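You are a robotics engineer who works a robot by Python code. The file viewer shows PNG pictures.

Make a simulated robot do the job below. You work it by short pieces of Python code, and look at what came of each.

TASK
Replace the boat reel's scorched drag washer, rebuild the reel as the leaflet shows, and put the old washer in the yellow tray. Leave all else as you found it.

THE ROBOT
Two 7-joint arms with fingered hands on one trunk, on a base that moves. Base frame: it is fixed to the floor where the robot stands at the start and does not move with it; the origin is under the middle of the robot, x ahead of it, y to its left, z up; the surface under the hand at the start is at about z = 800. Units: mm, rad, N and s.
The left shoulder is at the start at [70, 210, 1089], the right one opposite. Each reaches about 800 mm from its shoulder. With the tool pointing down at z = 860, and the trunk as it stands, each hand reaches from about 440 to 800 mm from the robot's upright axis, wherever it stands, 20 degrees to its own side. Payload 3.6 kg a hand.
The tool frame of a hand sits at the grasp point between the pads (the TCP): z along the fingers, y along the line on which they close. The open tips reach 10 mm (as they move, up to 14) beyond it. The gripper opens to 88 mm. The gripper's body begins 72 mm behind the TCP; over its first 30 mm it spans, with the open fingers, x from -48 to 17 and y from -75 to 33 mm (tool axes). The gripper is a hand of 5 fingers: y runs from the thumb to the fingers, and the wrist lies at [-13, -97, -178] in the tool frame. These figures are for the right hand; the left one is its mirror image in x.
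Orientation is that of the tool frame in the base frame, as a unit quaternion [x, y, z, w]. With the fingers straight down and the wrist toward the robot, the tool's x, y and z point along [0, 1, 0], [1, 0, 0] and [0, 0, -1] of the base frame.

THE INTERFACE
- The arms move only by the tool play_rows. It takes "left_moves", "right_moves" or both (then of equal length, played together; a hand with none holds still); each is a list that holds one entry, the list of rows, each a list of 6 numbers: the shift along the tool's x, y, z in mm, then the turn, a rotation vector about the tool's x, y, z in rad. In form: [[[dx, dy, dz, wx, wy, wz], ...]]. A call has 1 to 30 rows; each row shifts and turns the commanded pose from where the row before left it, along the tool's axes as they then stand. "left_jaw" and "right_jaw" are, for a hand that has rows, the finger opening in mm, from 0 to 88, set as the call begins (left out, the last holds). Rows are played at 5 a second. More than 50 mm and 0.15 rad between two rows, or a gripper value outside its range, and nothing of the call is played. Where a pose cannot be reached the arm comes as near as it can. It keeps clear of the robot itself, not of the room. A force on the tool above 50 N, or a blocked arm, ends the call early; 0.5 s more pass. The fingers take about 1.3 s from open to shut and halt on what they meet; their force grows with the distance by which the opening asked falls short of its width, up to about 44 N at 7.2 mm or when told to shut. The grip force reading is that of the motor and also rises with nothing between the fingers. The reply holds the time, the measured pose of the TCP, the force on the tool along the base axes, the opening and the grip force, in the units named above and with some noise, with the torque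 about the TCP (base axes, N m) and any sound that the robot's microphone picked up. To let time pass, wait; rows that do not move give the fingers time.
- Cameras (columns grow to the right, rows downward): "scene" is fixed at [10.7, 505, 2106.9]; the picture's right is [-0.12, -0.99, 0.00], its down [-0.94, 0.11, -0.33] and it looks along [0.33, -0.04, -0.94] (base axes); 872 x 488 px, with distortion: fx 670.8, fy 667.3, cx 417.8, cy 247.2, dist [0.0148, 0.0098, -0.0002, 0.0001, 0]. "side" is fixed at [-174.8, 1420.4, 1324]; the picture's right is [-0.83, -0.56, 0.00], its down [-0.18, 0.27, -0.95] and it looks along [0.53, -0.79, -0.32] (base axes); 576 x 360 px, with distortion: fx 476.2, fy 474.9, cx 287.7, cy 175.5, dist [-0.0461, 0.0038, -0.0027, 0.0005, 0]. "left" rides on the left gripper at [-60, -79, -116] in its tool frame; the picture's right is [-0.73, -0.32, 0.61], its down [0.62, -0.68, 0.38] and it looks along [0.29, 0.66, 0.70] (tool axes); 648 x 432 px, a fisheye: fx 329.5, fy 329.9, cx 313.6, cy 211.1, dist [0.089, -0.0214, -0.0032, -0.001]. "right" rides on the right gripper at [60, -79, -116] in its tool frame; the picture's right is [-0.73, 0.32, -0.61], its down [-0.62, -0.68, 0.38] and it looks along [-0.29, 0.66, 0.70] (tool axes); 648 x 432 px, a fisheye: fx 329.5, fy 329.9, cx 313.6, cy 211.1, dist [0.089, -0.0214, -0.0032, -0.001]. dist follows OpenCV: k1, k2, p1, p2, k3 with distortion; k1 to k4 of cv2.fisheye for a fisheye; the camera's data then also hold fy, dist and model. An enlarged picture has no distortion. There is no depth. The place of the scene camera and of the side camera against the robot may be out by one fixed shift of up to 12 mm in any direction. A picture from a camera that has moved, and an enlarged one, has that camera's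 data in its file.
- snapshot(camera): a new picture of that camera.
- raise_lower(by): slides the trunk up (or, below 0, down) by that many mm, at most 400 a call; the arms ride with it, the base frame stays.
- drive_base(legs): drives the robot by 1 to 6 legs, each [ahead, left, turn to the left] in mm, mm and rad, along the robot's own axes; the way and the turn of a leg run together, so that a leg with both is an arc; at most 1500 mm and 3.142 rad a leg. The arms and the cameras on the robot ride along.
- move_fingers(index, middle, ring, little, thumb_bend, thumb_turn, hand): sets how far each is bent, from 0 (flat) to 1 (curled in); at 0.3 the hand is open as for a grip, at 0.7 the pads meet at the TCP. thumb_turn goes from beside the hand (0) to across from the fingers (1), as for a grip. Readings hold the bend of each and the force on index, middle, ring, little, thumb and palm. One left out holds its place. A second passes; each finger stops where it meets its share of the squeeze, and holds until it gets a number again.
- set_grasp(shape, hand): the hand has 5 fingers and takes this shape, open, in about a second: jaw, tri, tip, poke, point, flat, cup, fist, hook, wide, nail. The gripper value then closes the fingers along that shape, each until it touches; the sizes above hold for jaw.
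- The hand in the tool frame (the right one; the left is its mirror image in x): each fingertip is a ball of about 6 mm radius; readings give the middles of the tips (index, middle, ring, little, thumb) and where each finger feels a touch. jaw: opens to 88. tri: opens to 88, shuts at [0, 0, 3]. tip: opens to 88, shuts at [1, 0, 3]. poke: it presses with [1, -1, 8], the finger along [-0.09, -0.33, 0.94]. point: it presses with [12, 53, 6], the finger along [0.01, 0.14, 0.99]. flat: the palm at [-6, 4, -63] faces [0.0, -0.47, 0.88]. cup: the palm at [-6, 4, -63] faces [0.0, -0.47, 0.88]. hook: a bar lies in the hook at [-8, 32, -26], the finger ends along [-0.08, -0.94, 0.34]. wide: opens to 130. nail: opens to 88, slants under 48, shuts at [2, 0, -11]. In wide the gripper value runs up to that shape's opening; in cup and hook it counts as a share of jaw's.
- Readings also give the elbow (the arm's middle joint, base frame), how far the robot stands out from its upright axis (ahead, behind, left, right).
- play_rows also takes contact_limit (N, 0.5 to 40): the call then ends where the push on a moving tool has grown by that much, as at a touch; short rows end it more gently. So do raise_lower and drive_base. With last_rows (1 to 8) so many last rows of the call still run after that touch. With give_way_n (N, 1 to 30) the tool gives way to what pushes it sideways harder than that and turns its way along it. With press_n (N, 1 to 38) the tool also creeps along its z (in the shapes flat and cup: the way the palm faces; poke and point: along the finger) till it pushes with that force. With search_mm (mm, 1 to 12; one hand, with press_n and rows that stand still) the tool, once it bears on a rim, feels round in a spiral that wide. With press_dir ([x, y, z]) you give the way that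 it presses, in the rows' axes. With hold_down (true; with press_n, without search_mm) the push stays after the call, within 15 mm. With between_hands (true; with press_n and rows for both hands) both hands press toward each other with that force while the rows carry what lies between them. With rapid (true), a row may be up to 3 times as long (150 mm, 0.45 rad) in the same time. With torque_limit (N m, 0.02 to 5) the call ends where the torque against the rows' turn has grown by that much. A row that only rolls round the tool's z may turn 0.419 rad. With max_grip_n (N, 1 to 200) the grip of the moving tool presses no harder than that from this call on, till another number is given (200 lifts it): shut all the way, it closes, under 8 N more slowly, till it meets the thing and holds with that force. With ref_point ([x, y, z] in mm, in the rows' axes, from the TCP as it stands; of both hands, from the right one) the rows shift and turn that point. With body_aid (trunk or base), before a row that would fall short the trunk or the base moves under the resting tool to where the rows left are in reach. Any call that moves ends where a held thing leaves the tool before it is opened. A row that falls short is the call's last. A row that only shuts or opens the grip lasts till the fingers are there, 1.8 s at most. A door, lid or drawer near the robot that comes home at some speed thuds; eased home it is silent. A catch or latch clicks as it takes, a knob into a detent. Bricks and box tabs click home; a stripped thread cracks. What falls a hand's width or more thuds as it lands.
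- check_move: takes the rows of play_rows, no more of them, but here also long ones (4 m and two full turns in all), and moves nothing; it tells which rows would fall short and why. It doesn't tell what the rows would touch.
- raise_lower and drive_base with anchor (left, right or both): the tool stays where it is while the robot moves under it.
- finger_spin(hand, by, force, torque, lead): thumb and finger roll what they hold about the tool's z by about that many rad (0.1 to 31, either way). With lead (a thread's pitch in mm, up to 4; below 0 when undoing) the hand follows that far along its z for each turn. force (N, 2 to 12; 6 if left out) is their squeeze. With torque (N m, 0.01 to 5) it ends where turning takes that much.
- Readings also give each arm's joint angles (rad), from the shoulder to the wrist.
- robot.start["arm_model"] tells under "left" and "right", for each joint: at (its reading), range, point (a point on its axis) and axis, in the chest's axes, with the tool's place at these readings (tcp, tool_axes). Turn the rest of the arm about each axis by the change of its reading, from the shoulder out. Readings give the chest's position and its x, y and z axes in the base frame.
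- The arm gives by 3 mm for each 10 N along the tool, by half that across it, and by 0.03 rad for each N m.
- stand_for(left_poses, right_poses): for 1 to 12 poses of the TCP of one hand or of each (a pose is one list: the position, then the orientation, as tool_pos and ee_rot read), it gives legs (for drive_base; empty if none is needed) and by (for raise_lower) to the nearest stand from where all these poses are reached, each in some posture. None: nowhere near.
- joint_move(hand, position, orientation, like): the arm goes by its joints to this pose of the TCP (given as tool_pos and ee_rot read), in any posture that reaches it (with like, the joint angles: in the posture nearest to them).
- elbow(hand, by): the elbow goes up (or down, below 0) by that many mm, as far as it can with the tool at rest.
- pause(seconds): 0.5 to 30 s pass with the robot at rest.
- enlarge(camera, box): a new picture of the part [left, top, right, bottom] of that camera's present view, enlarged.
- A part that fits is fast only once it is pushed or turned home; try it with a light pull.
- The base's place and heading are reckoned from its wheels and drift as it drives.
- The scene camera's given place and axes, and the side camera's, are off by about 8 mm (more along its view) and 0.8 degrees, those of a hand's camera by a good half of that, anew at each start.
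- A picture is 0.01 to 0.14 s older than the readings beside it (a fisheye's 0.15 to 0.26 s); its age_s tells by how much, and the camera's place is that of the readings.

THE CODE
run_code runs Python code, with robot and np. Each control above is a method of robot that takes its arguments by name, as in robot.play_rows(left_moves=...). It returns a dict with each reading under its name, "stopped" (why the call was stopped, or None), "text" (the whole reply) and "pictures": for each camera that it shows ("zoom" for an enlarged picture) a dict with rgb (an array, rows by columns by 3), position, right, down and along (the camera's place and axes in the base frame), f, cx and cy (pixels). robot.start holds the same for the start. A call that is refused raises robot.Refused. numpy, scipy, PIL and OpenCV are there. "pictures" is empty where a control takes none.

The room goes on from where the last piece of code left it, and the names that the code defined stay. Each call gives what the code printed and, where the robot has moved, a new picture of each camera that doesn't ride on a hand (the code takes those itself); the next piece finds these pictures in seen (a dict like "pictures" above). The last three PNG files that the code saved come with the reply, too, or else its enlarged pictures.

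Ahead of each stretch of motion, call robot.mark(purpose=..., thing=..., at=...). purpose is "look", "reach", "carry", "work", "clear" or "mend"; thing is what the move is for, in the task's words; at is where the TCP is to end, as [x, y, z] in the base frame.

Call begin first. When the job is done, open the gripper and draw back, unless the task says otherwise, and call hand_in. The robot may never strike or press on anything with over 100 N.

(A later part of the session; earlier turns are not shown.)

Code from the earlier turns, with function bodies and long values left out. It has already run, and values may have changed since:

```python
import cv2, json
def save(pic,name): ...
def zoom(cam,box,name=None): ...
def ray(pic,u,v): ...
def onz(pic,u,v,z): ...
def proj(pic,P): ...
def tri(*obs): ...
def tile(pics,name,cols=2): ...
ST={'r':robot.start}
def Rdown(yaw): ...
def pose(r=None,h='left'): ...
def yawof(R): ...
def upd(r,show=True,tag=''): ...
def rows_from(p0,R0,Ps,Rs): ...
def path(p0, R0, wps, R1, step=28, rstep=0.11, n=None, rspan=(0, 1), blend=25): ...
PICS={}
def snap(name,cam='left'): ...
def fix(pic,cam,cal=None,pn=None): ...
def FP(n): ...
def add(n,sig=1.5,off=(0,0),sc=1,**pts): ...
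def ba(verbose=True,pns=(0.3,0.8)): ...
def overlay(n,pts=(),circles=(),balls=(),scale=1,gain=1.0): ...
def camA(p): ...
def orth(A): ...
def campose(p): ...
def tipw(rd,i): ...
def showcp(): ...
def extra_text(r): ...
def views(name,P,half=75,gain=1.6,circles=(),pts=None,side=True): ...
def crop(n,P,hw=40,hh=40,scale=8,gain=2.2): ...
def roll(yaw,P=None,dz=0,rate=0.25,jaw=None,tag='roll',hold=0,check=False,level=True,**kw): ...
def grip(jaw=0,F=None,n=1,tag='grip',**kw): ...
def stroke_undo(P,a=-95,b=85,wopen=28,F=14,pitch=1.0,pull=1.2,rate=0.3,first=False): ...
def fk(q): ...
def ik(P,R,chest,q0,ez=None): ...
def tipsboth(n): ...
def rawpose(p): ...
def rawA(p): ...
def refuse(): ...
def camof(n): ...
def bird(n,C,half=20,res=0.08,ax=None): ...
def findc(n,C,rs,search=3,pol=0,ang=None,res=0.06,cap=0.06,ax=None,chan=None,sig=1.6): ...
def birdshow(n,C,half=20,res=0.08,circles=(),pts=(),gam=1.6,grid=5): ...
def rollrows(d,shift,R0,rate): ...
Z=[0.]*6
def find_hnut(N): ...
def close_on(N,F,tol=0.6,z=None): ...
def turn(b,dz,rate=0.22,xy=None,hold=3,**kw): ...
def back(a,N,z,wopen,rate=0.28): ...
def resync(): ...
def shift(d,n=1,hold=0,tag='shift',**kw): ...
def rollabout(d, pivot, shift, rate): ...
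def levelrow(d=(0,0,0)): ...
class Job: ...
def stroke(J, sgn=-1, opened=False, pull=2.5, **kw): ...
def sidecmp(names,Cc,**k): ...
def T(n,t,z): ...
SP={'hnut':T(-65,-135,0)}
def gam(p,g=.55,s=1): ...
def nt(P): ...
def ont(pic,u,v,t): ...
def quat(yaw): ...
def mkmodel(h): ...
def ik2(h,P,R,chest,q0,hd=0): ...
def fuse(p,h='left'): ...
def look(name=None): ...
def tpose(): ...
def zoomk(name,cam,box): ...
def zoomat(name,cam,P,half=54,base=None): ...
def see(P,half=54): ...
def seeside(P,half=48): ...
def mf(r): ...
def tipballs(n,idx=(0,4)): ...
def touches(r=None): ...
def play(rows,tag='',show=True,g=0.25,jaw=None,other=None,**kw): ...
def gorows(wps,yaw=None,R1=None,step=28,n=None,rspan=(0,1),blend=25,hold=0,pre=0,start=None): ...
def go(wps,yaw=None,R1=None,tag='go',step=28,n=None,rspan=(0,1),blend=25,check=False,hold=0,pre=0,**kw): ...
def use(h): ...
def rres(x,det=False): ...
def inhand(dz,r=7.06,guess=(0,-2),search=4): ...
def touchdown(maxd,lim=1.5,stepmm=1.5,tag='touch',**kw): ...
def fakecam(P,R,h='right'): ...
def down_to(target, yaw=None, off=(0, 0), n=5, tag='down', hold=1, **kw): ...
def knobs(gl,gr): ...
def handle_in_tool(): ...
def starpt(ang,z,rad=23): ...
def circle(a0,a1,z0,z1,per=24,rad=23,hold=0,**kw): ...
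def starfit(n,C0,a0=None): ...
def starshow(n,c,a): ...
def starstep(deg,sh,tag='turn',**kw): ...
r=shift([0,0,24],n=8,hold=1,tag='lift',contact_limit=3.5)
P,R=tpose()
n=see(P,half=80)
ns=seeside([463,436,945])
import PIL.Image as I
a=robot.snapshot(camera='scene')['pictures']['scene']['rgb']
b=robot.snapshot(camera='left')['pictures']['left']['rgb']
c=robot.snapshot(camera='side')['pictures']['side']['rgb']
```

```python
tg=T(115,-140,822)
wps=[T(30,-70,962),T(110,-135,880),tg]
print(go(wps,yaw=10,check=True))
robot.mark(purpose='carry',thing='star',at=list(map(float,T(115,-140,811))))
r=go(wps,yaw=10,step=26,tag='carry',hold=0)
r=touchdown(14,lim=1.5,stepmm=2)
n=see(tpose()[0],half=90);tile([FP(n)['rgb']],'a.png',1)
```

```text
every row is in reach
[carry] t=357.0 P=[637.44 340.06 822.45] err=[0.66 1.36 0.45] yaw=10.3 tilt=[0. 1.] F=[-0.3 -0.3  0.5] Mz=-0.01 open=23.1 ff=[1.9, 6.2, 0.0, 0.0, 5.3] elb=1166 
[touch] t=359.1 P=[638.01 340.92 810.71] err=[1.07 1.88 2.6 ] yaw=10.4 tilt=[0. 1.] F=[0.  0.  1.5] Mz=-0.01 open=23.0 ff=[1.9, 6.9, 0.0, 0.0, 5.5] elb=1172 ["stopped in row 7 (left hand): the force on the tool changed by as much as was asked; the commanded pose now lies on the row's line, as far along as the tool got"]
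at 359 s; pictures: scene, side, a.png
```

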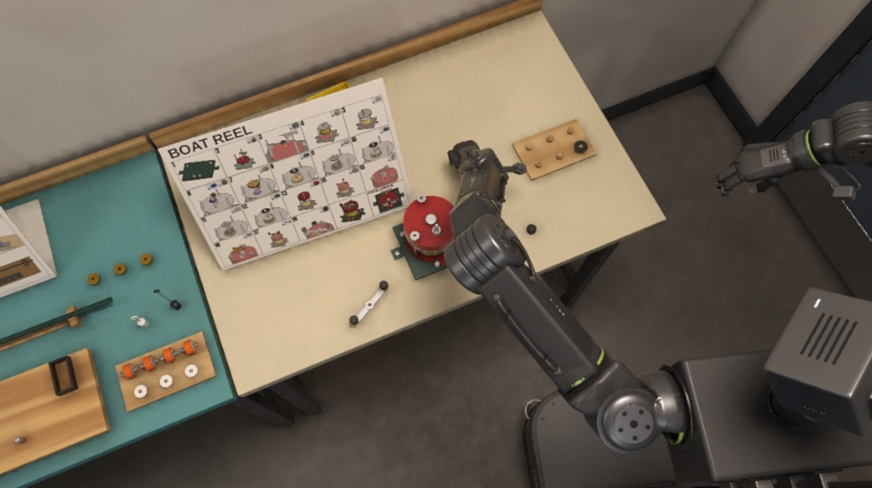

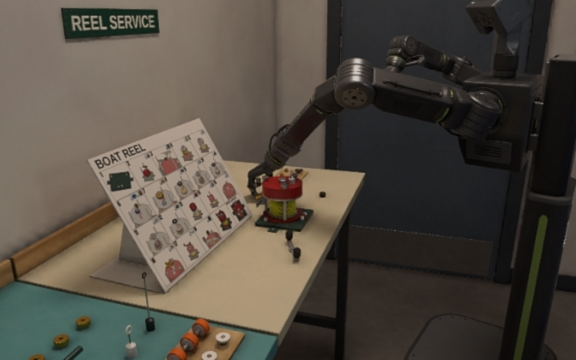

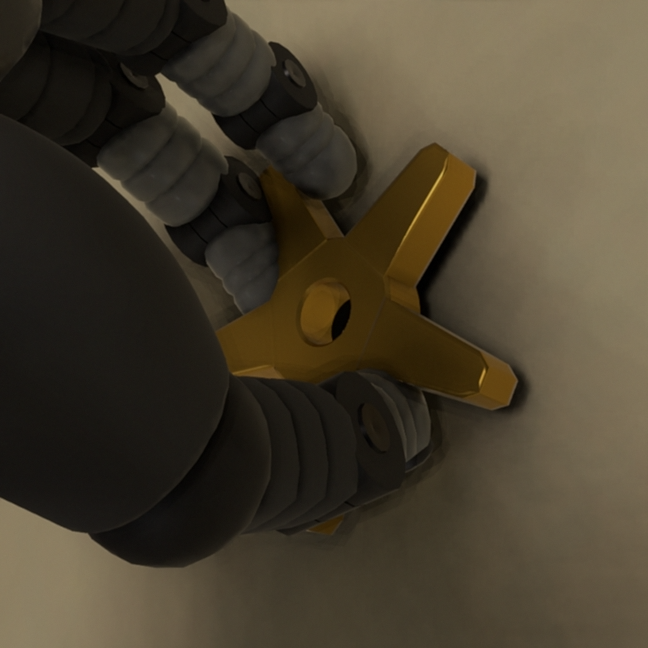

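```python
print(ST['r']['left_fingertips'],ST['r']['left_touch'])
SP['star']=tpose()[0].copy();SP['star_yaw']=np.degrees(yawof(tpose()[1]))
robot.mark(purpose='clear',thing='star',at=[638.,341.,850.])
R=ST['cmd'][1]
r=play([[0,0,-0.8,0,0,0],Z,Z],tag='open',jaw=37,g=0)
print(r['left_fingertips'])
robot.mark(purpose='reach',thing='spacer sleeve',at=[463.,435.3,923.5])
P=tpose()[0]
wps=[P+[0,0,60],T(40,-90,965),[463,435.3,958]]
print(go(wps,yaw=68,rspan=(0.15,1),check=True))
r=go(wps,yaw=68,rspan=(0.15,1),step=28,hold=2,tag='toSleeve')
n1=see([463,435.3,925],half=70);n2=seeside([463,435.3,925],half=30);zoomat('Rs1','right',[463,435.3,925],half=36)
tile([FP(n1)['rgb'],FP('Rs1')['rgb'],FP(n2)['rgb']],'a.png',3)
print(n1,n2)
```

```text
[[-7.1, 23.4, 3.0], [8.0, 9.5, 3.8], [21.0, -4.7, -54.9], [31.7, -5.2, -59.6], [-0.7, -18.2, 2.1]] [[-2.6, 22.7, 3.0], [6.5, 7.9, 4.1], None, None, [1.1, -14.0, 1.7]]
[open] t=361.1 P=[637.1  340.39 812.57] err=[-0.9  -0.53  1.06] yaw=10.4 tilt=[1. 0.] F=[-0.17  0.19  0.09] Mz=0.03 open=41.4 ff=[1.5, 1.7, 0.0, 0.1, 0.1] elb=1175 
[[-6.4, 30.7, 3.0], [7.2, 25.4, 3.5], [20.7, -5.9, -46.5], [30.1, -7.6, -52.8], [-0.2, -24.5, 1.8]]
every row is in reach
[toSleeve] t=365.4 P=[462.13 435.01 957.92] err=[-0.87 -0.29 -0.08] yaw=67.9 tilt=[6. 9.] F=[-0.36  0.22 -0.43] Mz=0.02 open=38.3 ff=[0.0, 0.1, 0.0, 0.0, 0.1] elb=1267 
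L184 D185
at 365 s; pictures: scene, side, a.png
```

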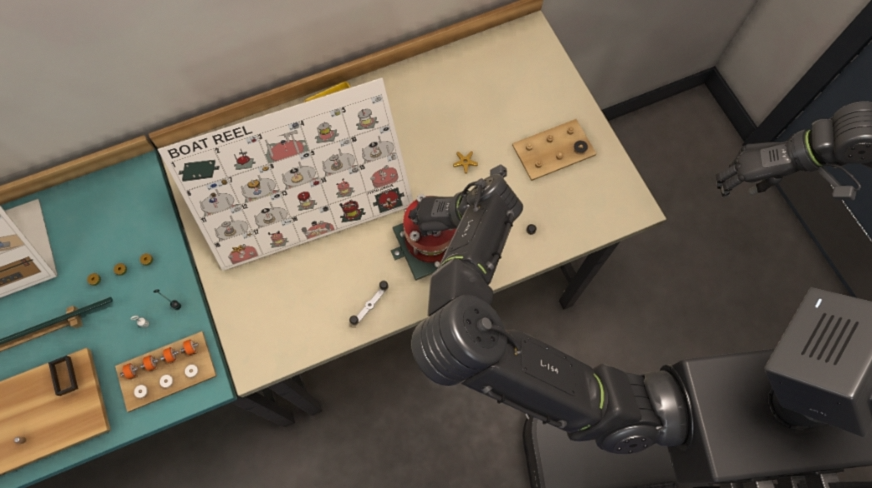

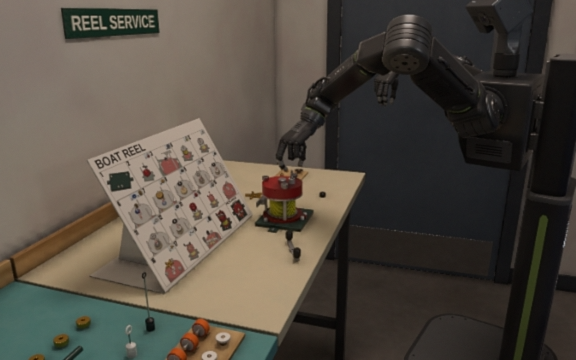

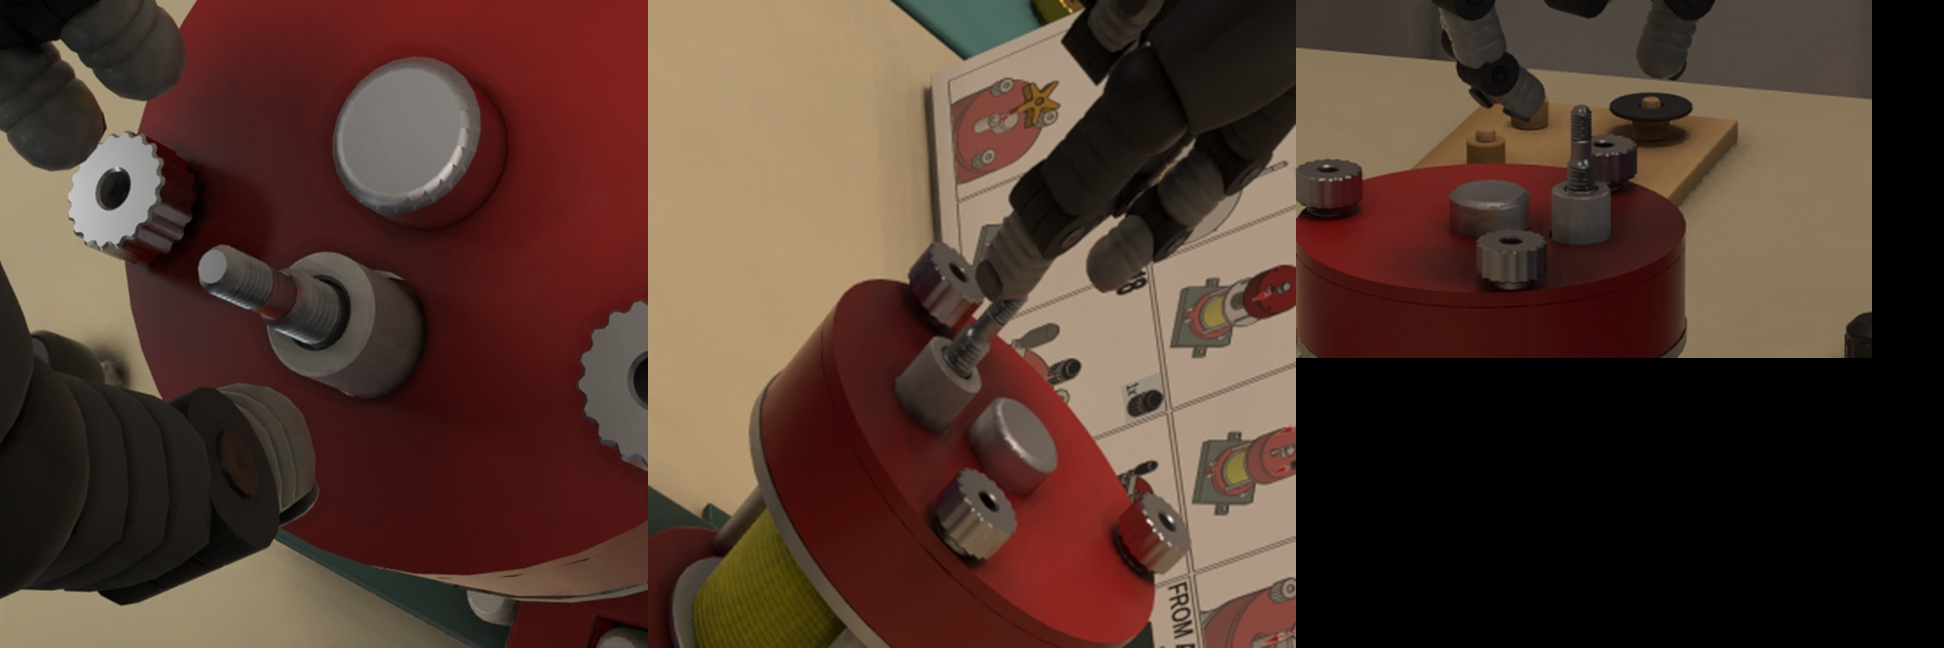

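```python
cs=findc(n1,[463,435.3,925],np.arange(7,8.6,.25),search=2.5);print('sleeve',cs)
ci=findc(n1,cs[0],np.arange(4,5.2,.2),search=1);print('sleeve hole',ci)
cl=findc(n1,[457,478,921.4],np.arange(2.4,3.4,.2),search=3);print('left nut hole',cl)
cb=findc(n1,[490.5,443.5,918.4],np.arange(8,10.6,.25),search=3);print('boss',cb)
cR=findc('Rs1',[463,435.3,925],np.arange(7,8.6,.25),search=2.5);print('sleeve R',cR)
print(ST['r']['left_fingertips'])
im=overlay(n1,pts=[[cs[0][0],cs[0][1],945.3]],circles=[cs[:2],ci[:2],cl[:2],cb[:2],([cs[0][0],cs[0][1],911],cs[1])],scale=1.5,gain=1.3)
im2=overlay(n2,pts=[[cs[0][0],cs[0][1],945.3]],circles=[cs[:2],cl[:2],cb[:2],([cs[0][0],cs[0][1],911],cs[1])],scale=1.6,gain=1.6)
tile([im,im2],'a.png',2)
```

```text
sleeve (array([462.75, 433.42, 925.  ]), np.float64(7.84), 0.81)
sleeve hole (array([462.6 , 433.32, 925.  ]), np.float64(4.46), 0.75)
left nut hole (array([456.4 , 477.06, 921.4 ]), np.float64(2.86), 0.94)
boss (array([487.74, 442.13, 918.4 ]), np.float64(10.62), 0.67)
sleeve R (array([460.66, 432.72, 925.  ]), np.float64(6.88), 0.22)
[[-7.8, 24.5, 2.9], [7.2, 25.4, 3.5], [20.7, -5.9, -46.5], [30.1, -7.6, -52.8], [-0.2, -24.5, 1.8]]
at 365 s; pictures: a.png
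```

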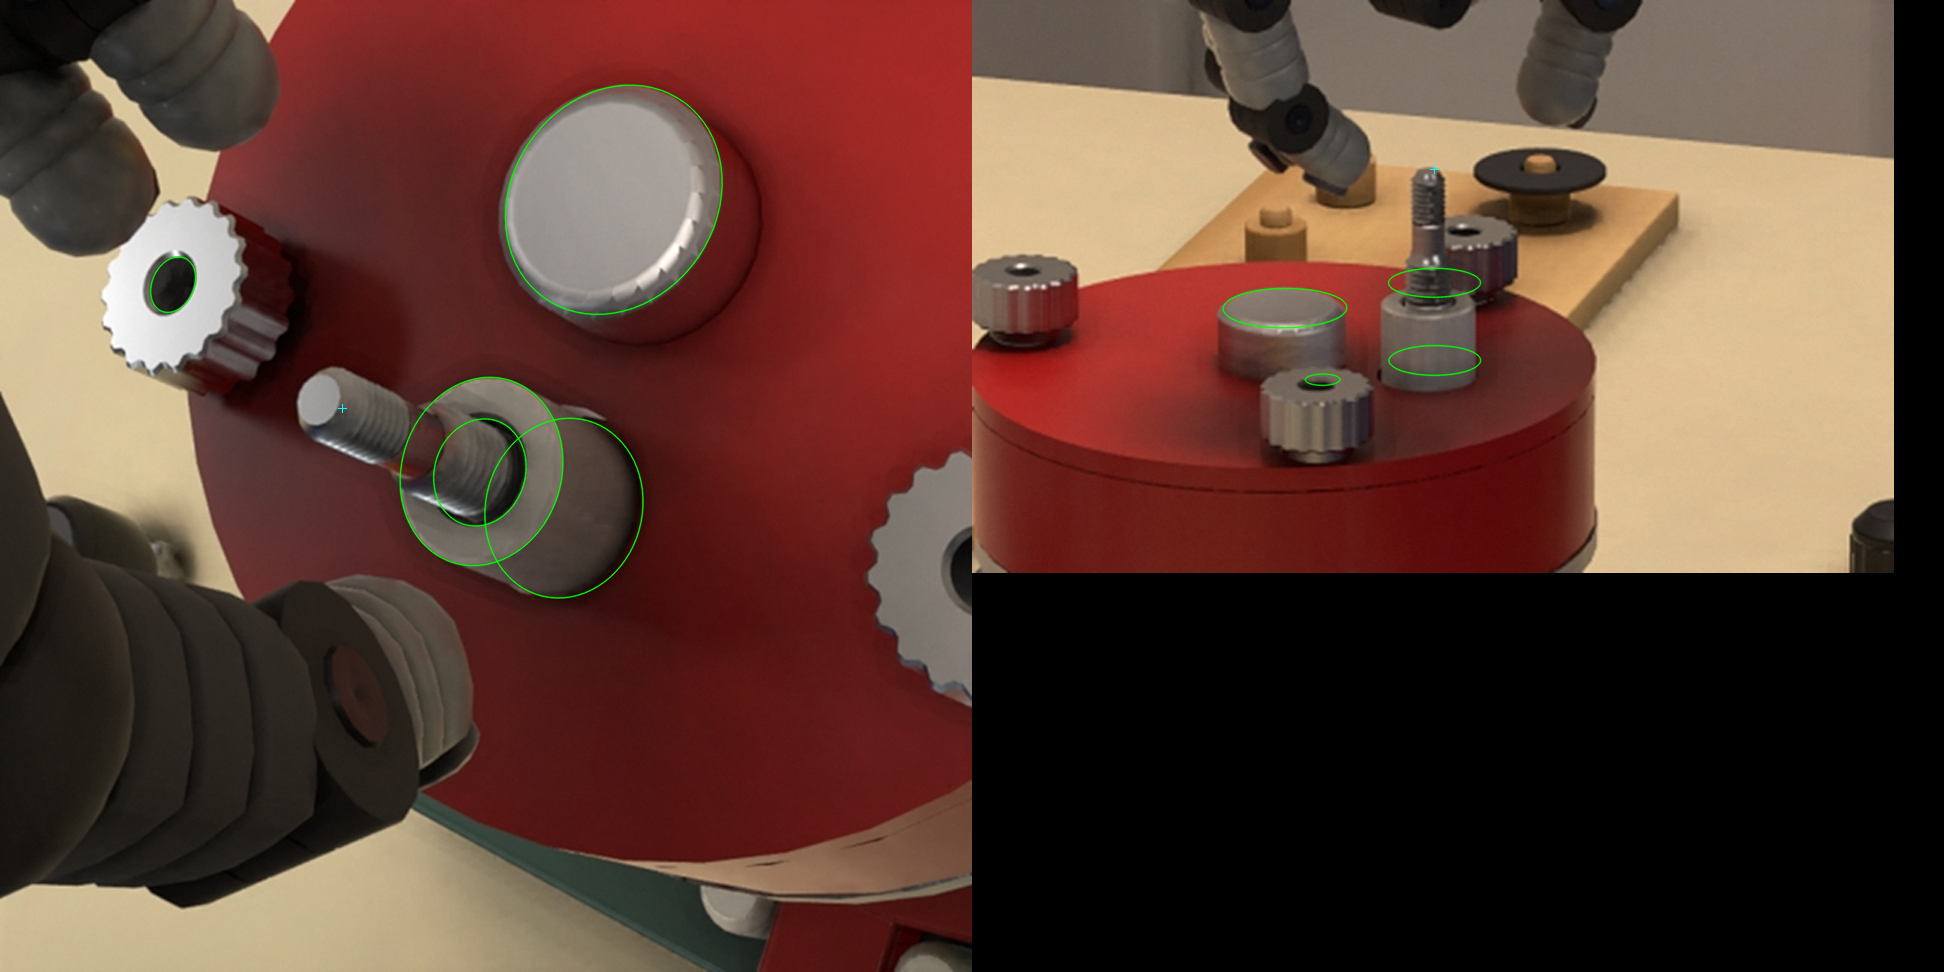

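```python
def px(n,P): return proj(FP(n),P)[0]
def sp(u,v,s): return (np.array([u,v])+.5)/s-.5
F_={'sleeve':[(n1,px(n1,cs[0])),(n2,sp(1428.5-972,306,1.6))],
 'tip':[(n1,sp(319,399,1.5)),(n2,sp(1428.5-972,171,1.6))],
 'nutL':[(n1,sp(171,282,1.5)),(n2,sp(1317-972,383,1.6))],
 'boss':[(n1,sp(603,197,1.5)),(n2,sp(1282-972,309,1.6))]}
for k,v in F_.items():
    try: print(k,tri([(FP(a),b) for a,b in v]))
    except Exception as e: print(k,e)
```

```text
sleeve not enough values to unpack (expected 3, got 2)
tip not enough values to unpack (expected 3, got 2)
nutL not enough values to unpack (expected 3, got 2)
boss not enough values to unpack (expected 3, got 2)
at 365 s; pictures: none, as the robot has not moved
```

```python
for k,v in F_.items():
    print(k,tri(*[(FP(a),b[0],b[1]) for a,b in v]))
```

```text
sleeve (array([462.25, 435.77, 921.46]), [0.09, 0.09])
tip (array([462.24, 435.62, 945.52]), [0.11, 0.11])
nutL (array([456.54, 477.99, 920.91]), [0.23, 0.23])
boss (array([487.55, 442.89, 918.31]), [0.16, 0.16])
at 365 s; pictures: none, as the robot has not moved
```

```python
SH=np.array([462.25,435.7])
print(ST['r']["left joints allow a turn about the tool's z of"],ST['r']['left_joint angles'])
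print([ (j['range']) for j in robot.start['arm_model']['left']['joints']] if 'joints' in robot.start['arm_model']['left'] else robot.start['arm_model']['left'])
for y in (78,84,90): print(y,go([[462.2,435.7,940],[462.2,435.7,920]],yaw=y,check=True))
for z in (907,908,909,910):
    c=findc(n1,[*SH,z],[7.9],search=1.0,ang=np.arange(-90,20,3));print(z,c)
c=[]
for z in (907.5,908.5,909.5): c.append(([*SH,z],8))
im=overlay(n1,circles=[([*SH,908.5],8),([*SH,921.5],8),([487.5,442.9,908.5],11),([487.5,442.9,908.5],52)],scale=1.5,gain=1.6)
im2=overlay(n2,circles=[([*SH,908.5],8),([*SH,921.5],8),([487.5,442.9,908.5],11),([487.5,442.9,908.5],52)],scale=1.6,gain=1.8)
tile([im,im2],'a.png',2)
```

```text
[2.618, -0.698] [-0.367, 2.262, 0.122, 2.009, 1.377, -1.215, 1.972]
{'at': [0.77789, 2.02528, -0.35675, 2.12581, 1.86855, -1.17112, 0.38153], 'range': [[-1.15192, 2.96706], [-0.40143, 2.56563], [-2.56563, 2.56563], [0.03491, 2.51327], [-2.86234, 2.86234], [-1.41372, 1.41372], [-3.00197, 3.00197]], 'point': [[68.0, 140.4, 0.5], [68.0, 208.4, 0.6], [39.6, 291.0, 29.5], [-0.8, 488.3, 109.6], [90.5, 480.8, 143.1], [272.0, 412.8, 183.8], [305.2, 412.9, 139.9]], 'axis': [[0.0, -1.0, -0.0018], [0.7111, -0.0012, 0.7031], [0.3087, -0.8979, -0.3138], [0.3436, 0.4129, -0.8435], [-0.9165, 0.3435, -0.2052], [-0.2968, -0.9275, -0.2271], [-0.6038, -0.002, 0.7971]], 'slides': [False, False, False, False, False, False, False], 'tcp': [369.3, 400.6, 6.2], 'tool_axes': [[0.0, 1.0, 0.0025], [1.0, 0.0, 0.0025], [0.0025, 0.0025, -1.0]]}
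78 every row is in reach
84 every row is in reach
90 every row is in reach
907 (array([461.89, 436.56, 907.  ]), np.float64(7.9), 0.74)
908 (array([461.99, 435.99, 908.  ]), np.float64(7.9), 0.75)
909 (array([462.08, 435.41, 909.  ]), np.float64(7.9), 0.75)
910 (array([462.18, 434.84, 910.  ]), np.float64(7.9), 0.75)
at 365 s; pictures: scene, side, a.png
```

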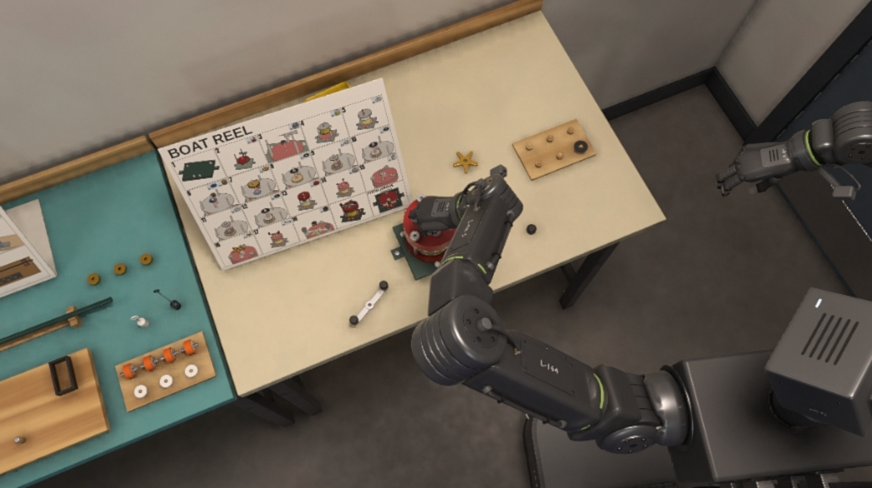

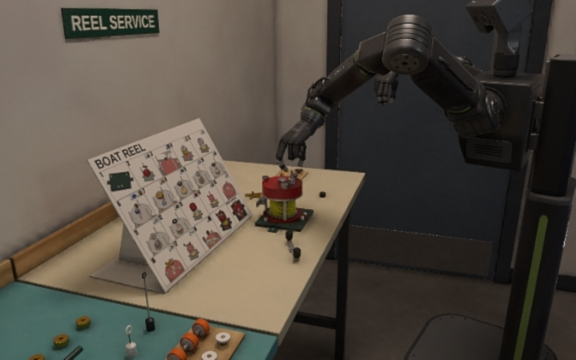

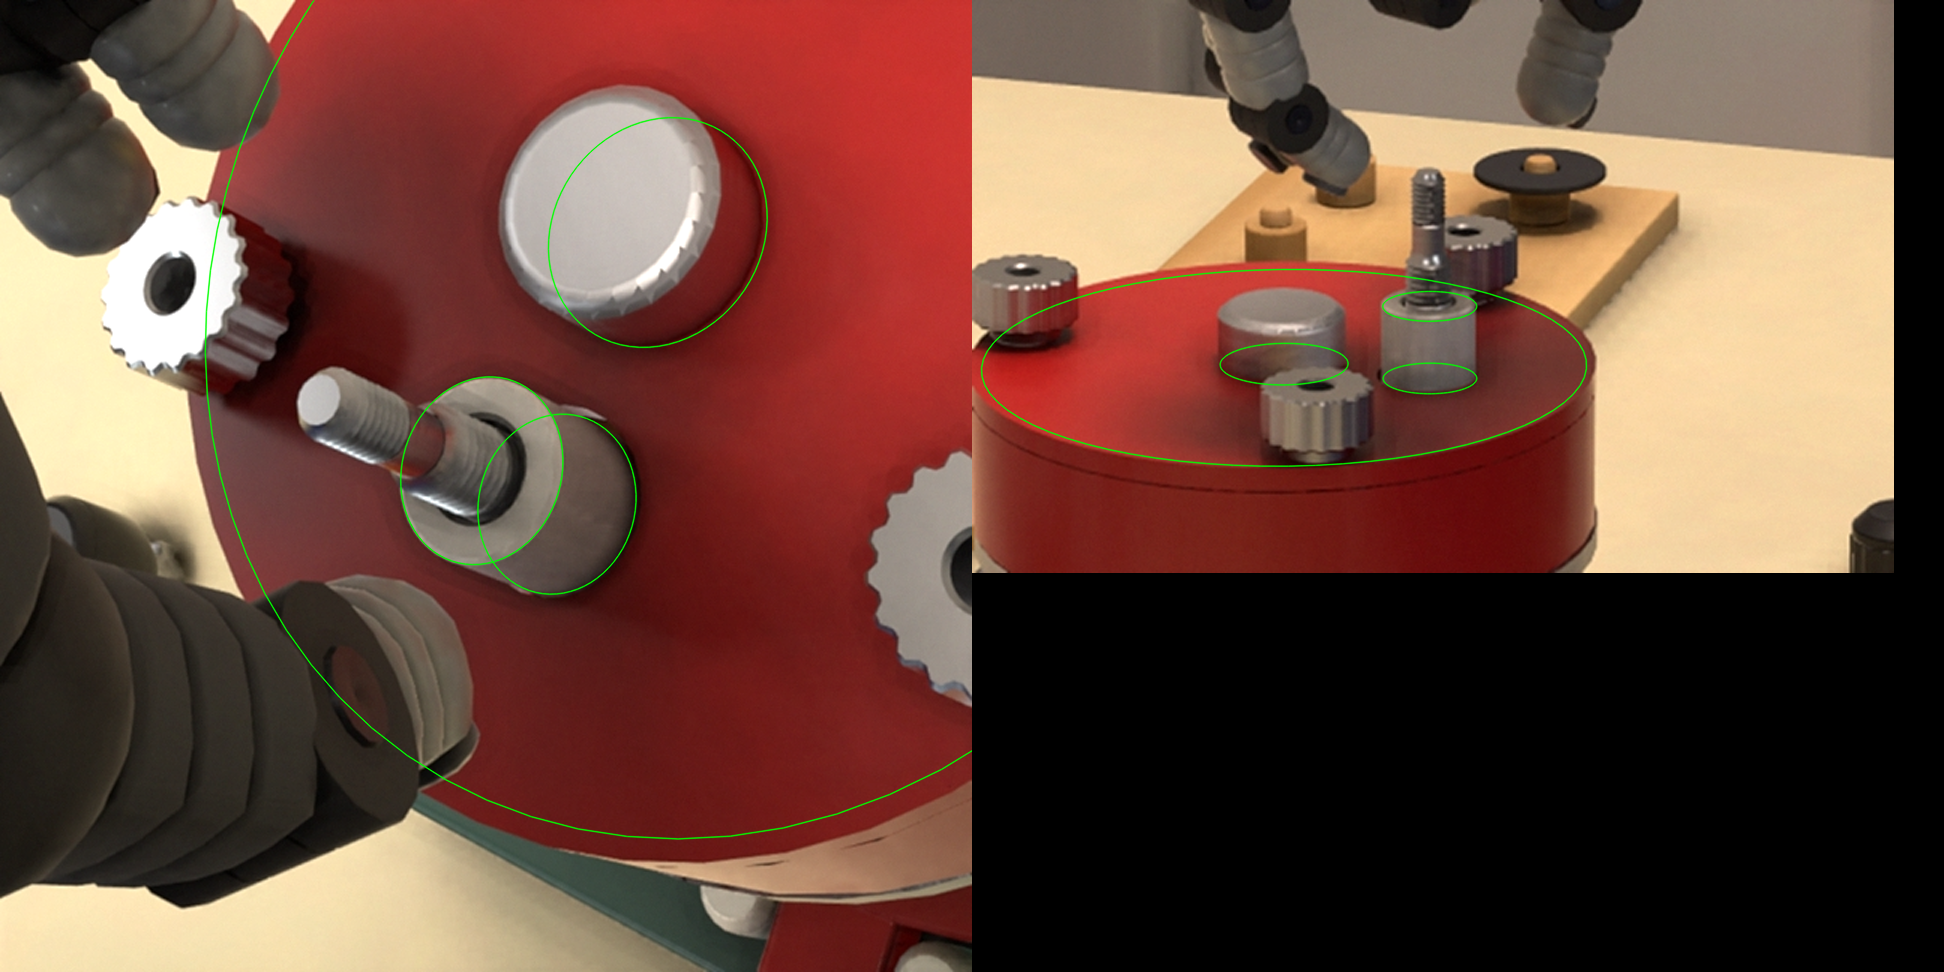

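```python
r=down_to([*SH,920.5],yaw=83,off=(0,-1.3),n=7,hold=2,jaw=23,rspan=(0,0.75))
n1=see([*SH,921],half=64);n2=seeside([*SH,921],half=30)
P,R=tpose();c=findc(n1,[*SH,921.5],[8],search=2);print(c,R.T@(c[0]-P),r['left_fingertips'])
tile([gam(FP(n1)['rgb']),gam(FP(n2)['rgb'])],'a.png',2)
```

```text
[down] t=367.3 P=[462.18 436.93 921.54] err=[-0.68 -0.21  1.  ] yaw=82.7 tilt=[-1.  6.] F=[-0.32  0.05  0.28] Mz=-0.01 open=22.5 ff=[0.1, 0.7, 0.0, 0.0, 0.0] elb=1257 
(array([462.84, 435.18, 921.5 ]), np.float64(8.0), 0.66) [-0.88 -1.65  0.03] [[-6.6, 17.5, 4.1], [7.1, 18.4, 2.9], [20.7, -5.9, -46.5], [31.2, -6.8, -50.7], [-0.1, -18.7, 3.6]]
at 367 s; pictures: scene, side, a.png
```

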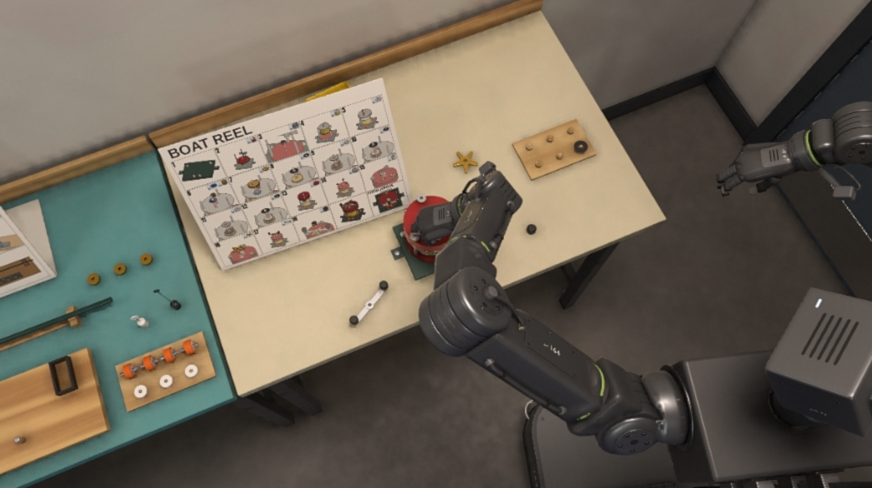

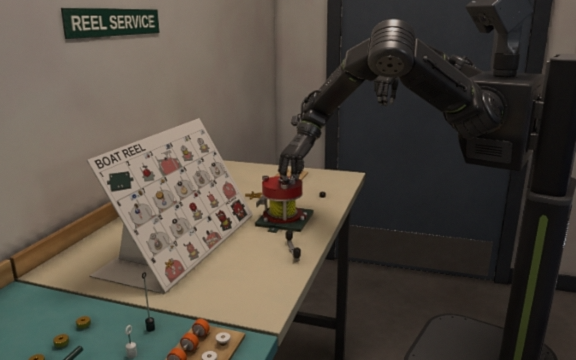

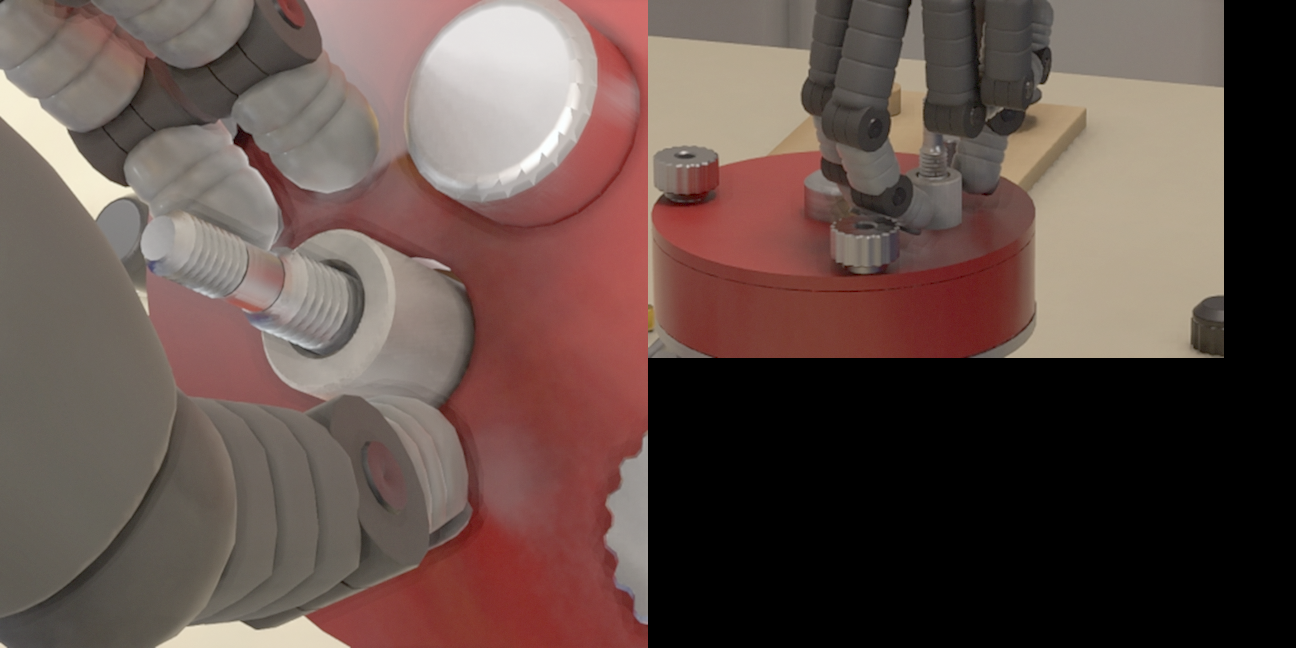

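```python
r=play([Z,Z,Z],tag='close',jaw=0,max_grip_n=6,g=0);print(touches(r),r['left_fingertips'])
ff=r['left_finger forces']
if ff[4]>2 and ff[0]+ff[1]>2:
    robot.mark(purpose='work',thing='spacer sleeve',at=[462.2,437.,975.])
    P,R=tpose();c,Q=ST['cmd']
    r=play([[*map(float,Q.T@np.array([0,0,d])),0,0,0] for d in (2,4,6,8,8,8,8,7,4)]+[Z]*2,tag='lift',g=0)
    print(touches(r))
n1=see(tpose()[0]-[0,0,12],half=64);n2=seeside(tpose()[0]-[0,0,20],half=30)
tile([gam(FP(n1)['rgb']),gam(FP(n2)['rgb'])],'a.png',2)
```

```text
[close] t=369.0 P=[462.06 436.33 921.78] err=[-0.64 -0.76  0.98] yaw=82.7 tilt=[-1.  5.] F=[ 0.54 -0.24  1.59] Mz=0.06 open=1.5 ff=[0.0, 0.0, 0.1, 0.0, 0.1] elb=1257 
[None, None, None, None, None] [[-9.3, 6.3, 3.8], [7.7, 8.3, 4.0], [20.7, -6.5, -48.2], [30.8, -6.7, -55.2], [-1.9, -11.2, 2.7]]
at 369 s; pictures: scene, side, a.png
```

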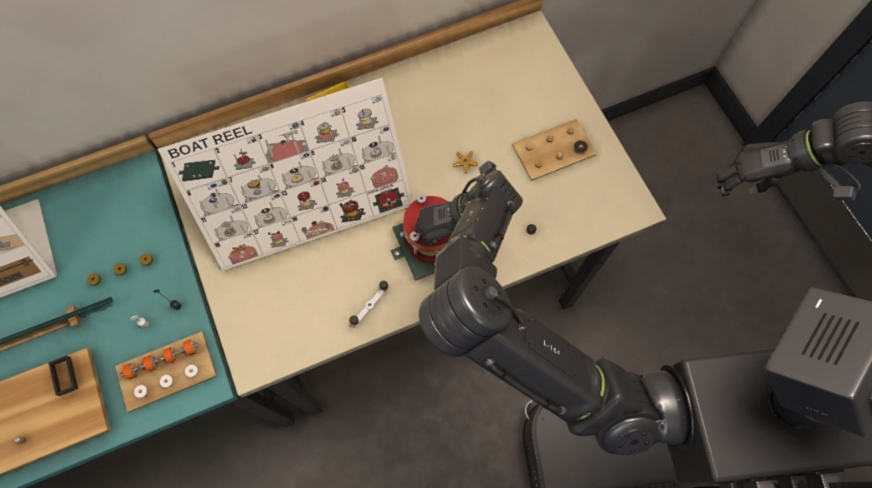

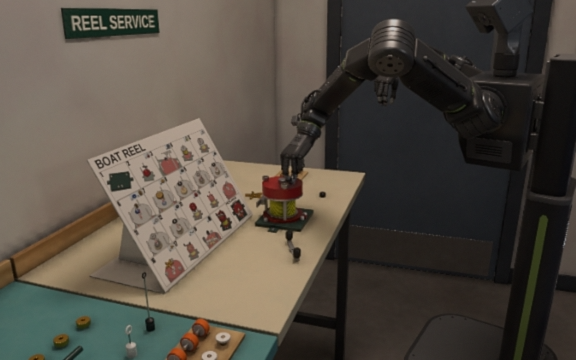

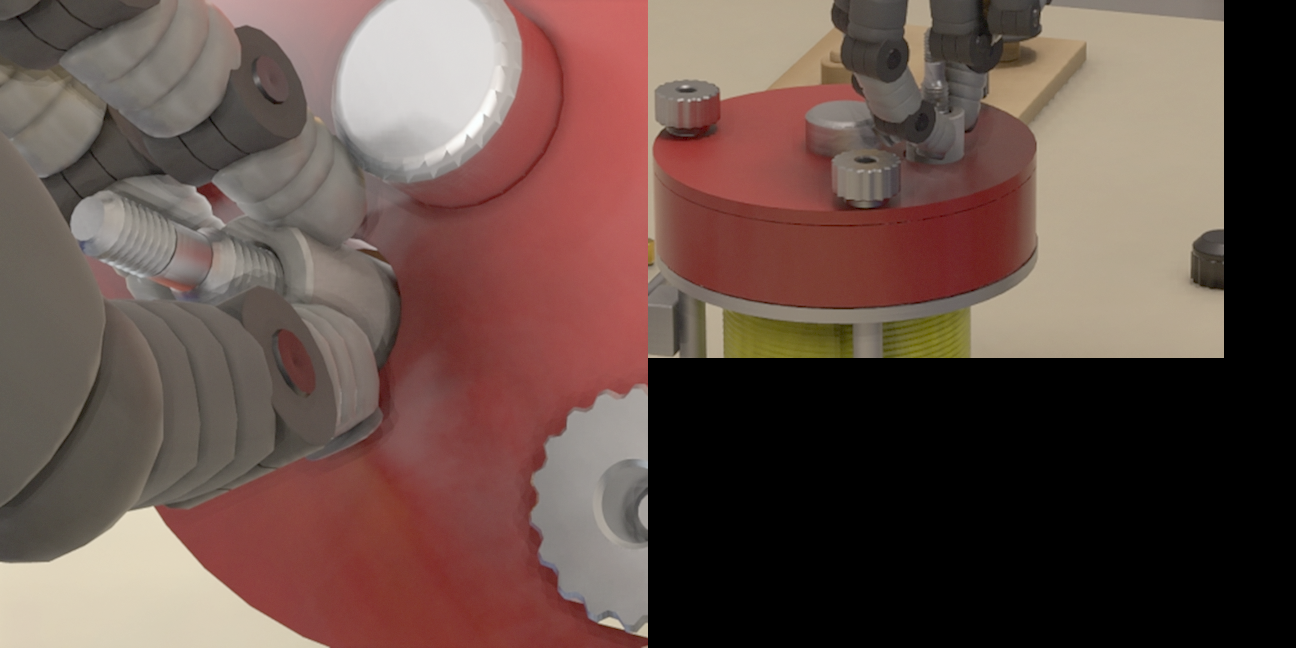

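```python
print(r['text'])
n1=see(tpose()[0]-[0,0,3],half=54);n2=seeside(tpose()[0]-[0,0,3],half=20);zoomat('Rs2','right',[*SH,921],half=22)
tile([gam(FP(n1)['rgb']),gam(FP('Rs2')['rgb']),cv2.resize(gam(FP(n2)['rgb']),None,fx=1.5,fy=1.5)],'a.png',2)
```

```text
time_s: 369.0
left_tool_pos: [463.2, 436.4, 919.9]
left_ee_rot: [0.063, 0.998, 0.002, -0.001]
left_contact_force: [0.6, -1.1, 2.3]
left_mean force: [0.54, -0.24, 1.59]
left_moment: [-0.04, 0.03, 0.06]
left_opening: 1.5
left_grip_force: 6.1
left_shape: tri
left_bend: [0.67, 0.68, 0.97, 0.98, 0.69, 1.0]
left_finger forces: [0.0, 0.0, 0.1, 0.0, 0.1, 0.0]
left_fingertips: [[-9.3, 6.3, 3.8], [7.7, 8.3, 4.0], [20.7, -6.5, -48.2], [30.8, -6.7, -55.2], [-1.9, -11.2, 2.7]]
left_joint angles: [-0.557, 2.321, 0.182, 1.932, 1.447, -1.271, 2.22]
left_elbow: [206.6, 431.3, 1257.2]
right_tool_pos: [419.0, -80.8, 1050.1]
right_ee_rot: [0.088, 0.996, 0.001, -0.001]
right_contact_force: [-0.5, 0.4, 0.5]
right_mean force: [0.2, -0.15, 0.03]
right_moment: [-0.03, -0.02, 0.01]
right_opening: 31.0
right_grip_force: 0.0
right_shape: tri
right_bend: [0.56, 0.55, 0.95, 0.96, 0.56, 1.0]
right_finger forces: [0.0, 0.0, 0.1, 0.1, 0.0, 0.1]
right_fingertips: [[7.6, 21.9, 2.7], [-7.5, 22.9, 2.9], [-21.3, -6.4, -46.7], [-30.7, -7.0, -51.8], [-0.2, -23.2, 3.2]]
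right_joint angles: [1.723, 0.866, -1.293, 2.009, 1.96, -1.243, -0.195]
right_elbow: [286.2, -427.8, 1134.8]
left joints allow a turn about the tool's z of: [1.396, -0.698]
trunk travel left (down, up): [-627.0, 313.0]
robot x, y, heading: [0.0, -0.6, 0.0]
stands out: [528.0, 267.0, 508.0, 494.0]
chest position: [2.5, 0.0, 1092.4]
chest axes: [[1.0, 0.0, -0.0025], [0.0, 1.0, -0.0001], [0.0025, 0.0001, 1.0]]
at 369 s; pictures: a.png
```

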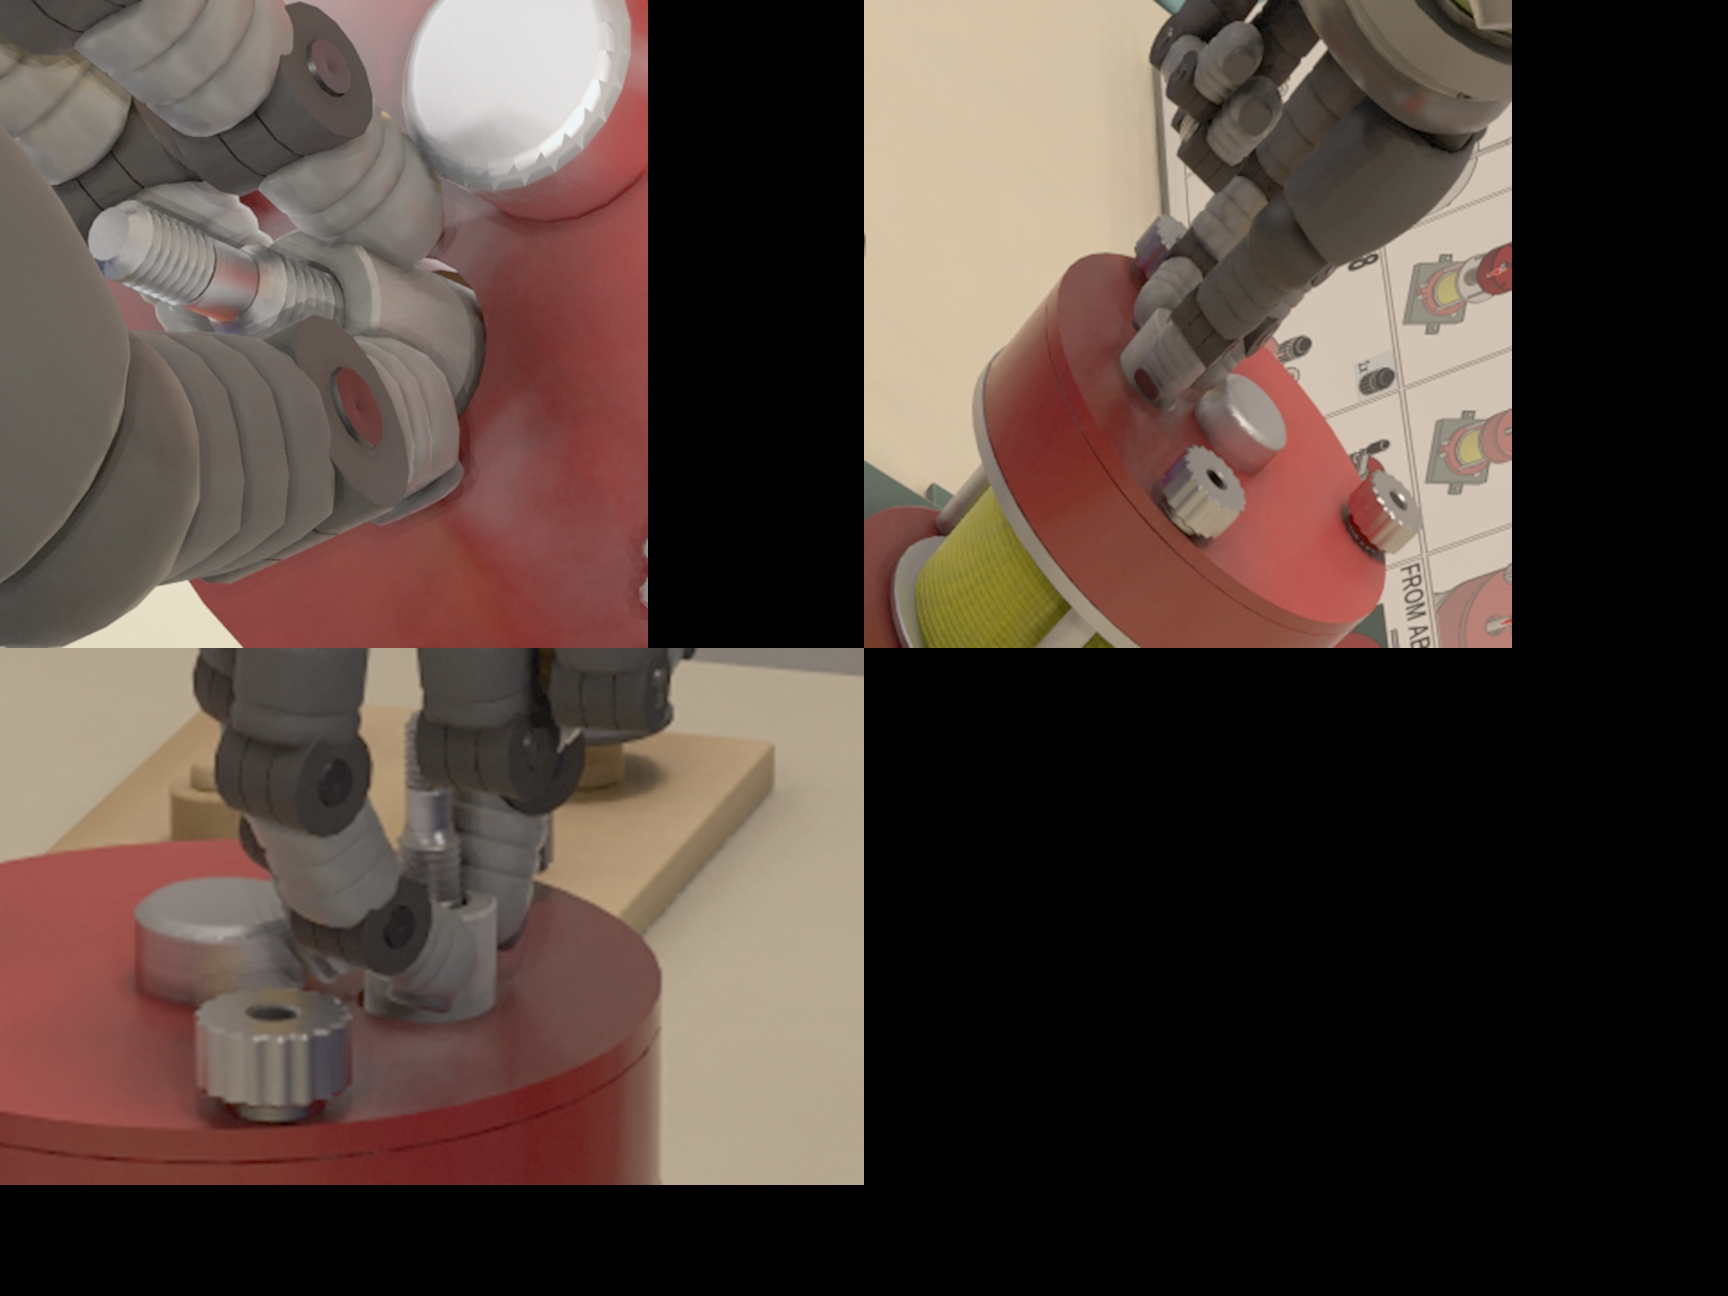

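```python
robot.mark(purpose='work',thing='spacer sleeve',at=[462.2,437.,975.])
P,R=tpose();c,Q=ST['cmd']
r=play([[*map(float,Q.T@np.array([0,0,d])),0,0,0] for d in (2,3,3)]+[Z]*2,tag='lift',g=0)
print(touches(r),r['left_fingertips'],r['left_grip_force'])
n1=see(tpose()[0]-[0,0,3],half=54);n2=seeside(tpose()[0]-[0,0,3],half=20)
tile([gam(FP(n1)['rgb']),cv2.resize(gam(FP(n2)['rgb']),None,fx=1.5,fy=1.5)],'a.png',2)
```

```text
[lift] t=370.1 P=[460.94 435.49 930.19] err=[-1.75 -1.6   1.4 ] yaw=82.7 tilt=[-2.  4.] F=[ 2.33 -1.81  1.5 ] Mz=0.0 open=0.6 ff=[2.1, 0.1, 0.1, 0.1, 5.6] elb=1259 
[[-4.4, 2.6, 2.9], None, None, None, [-0.4, -4.2, 1.2]] [[-8.1, 3.3, 2.5], [8.2, 6.6, 2.2], [20.7, -5.0, -53.9], [32.7, -4.8, -59.3], [-1.2, -7.1, 1.8]] 6.2
at 370 s; pictures: scene, side, a.png
```

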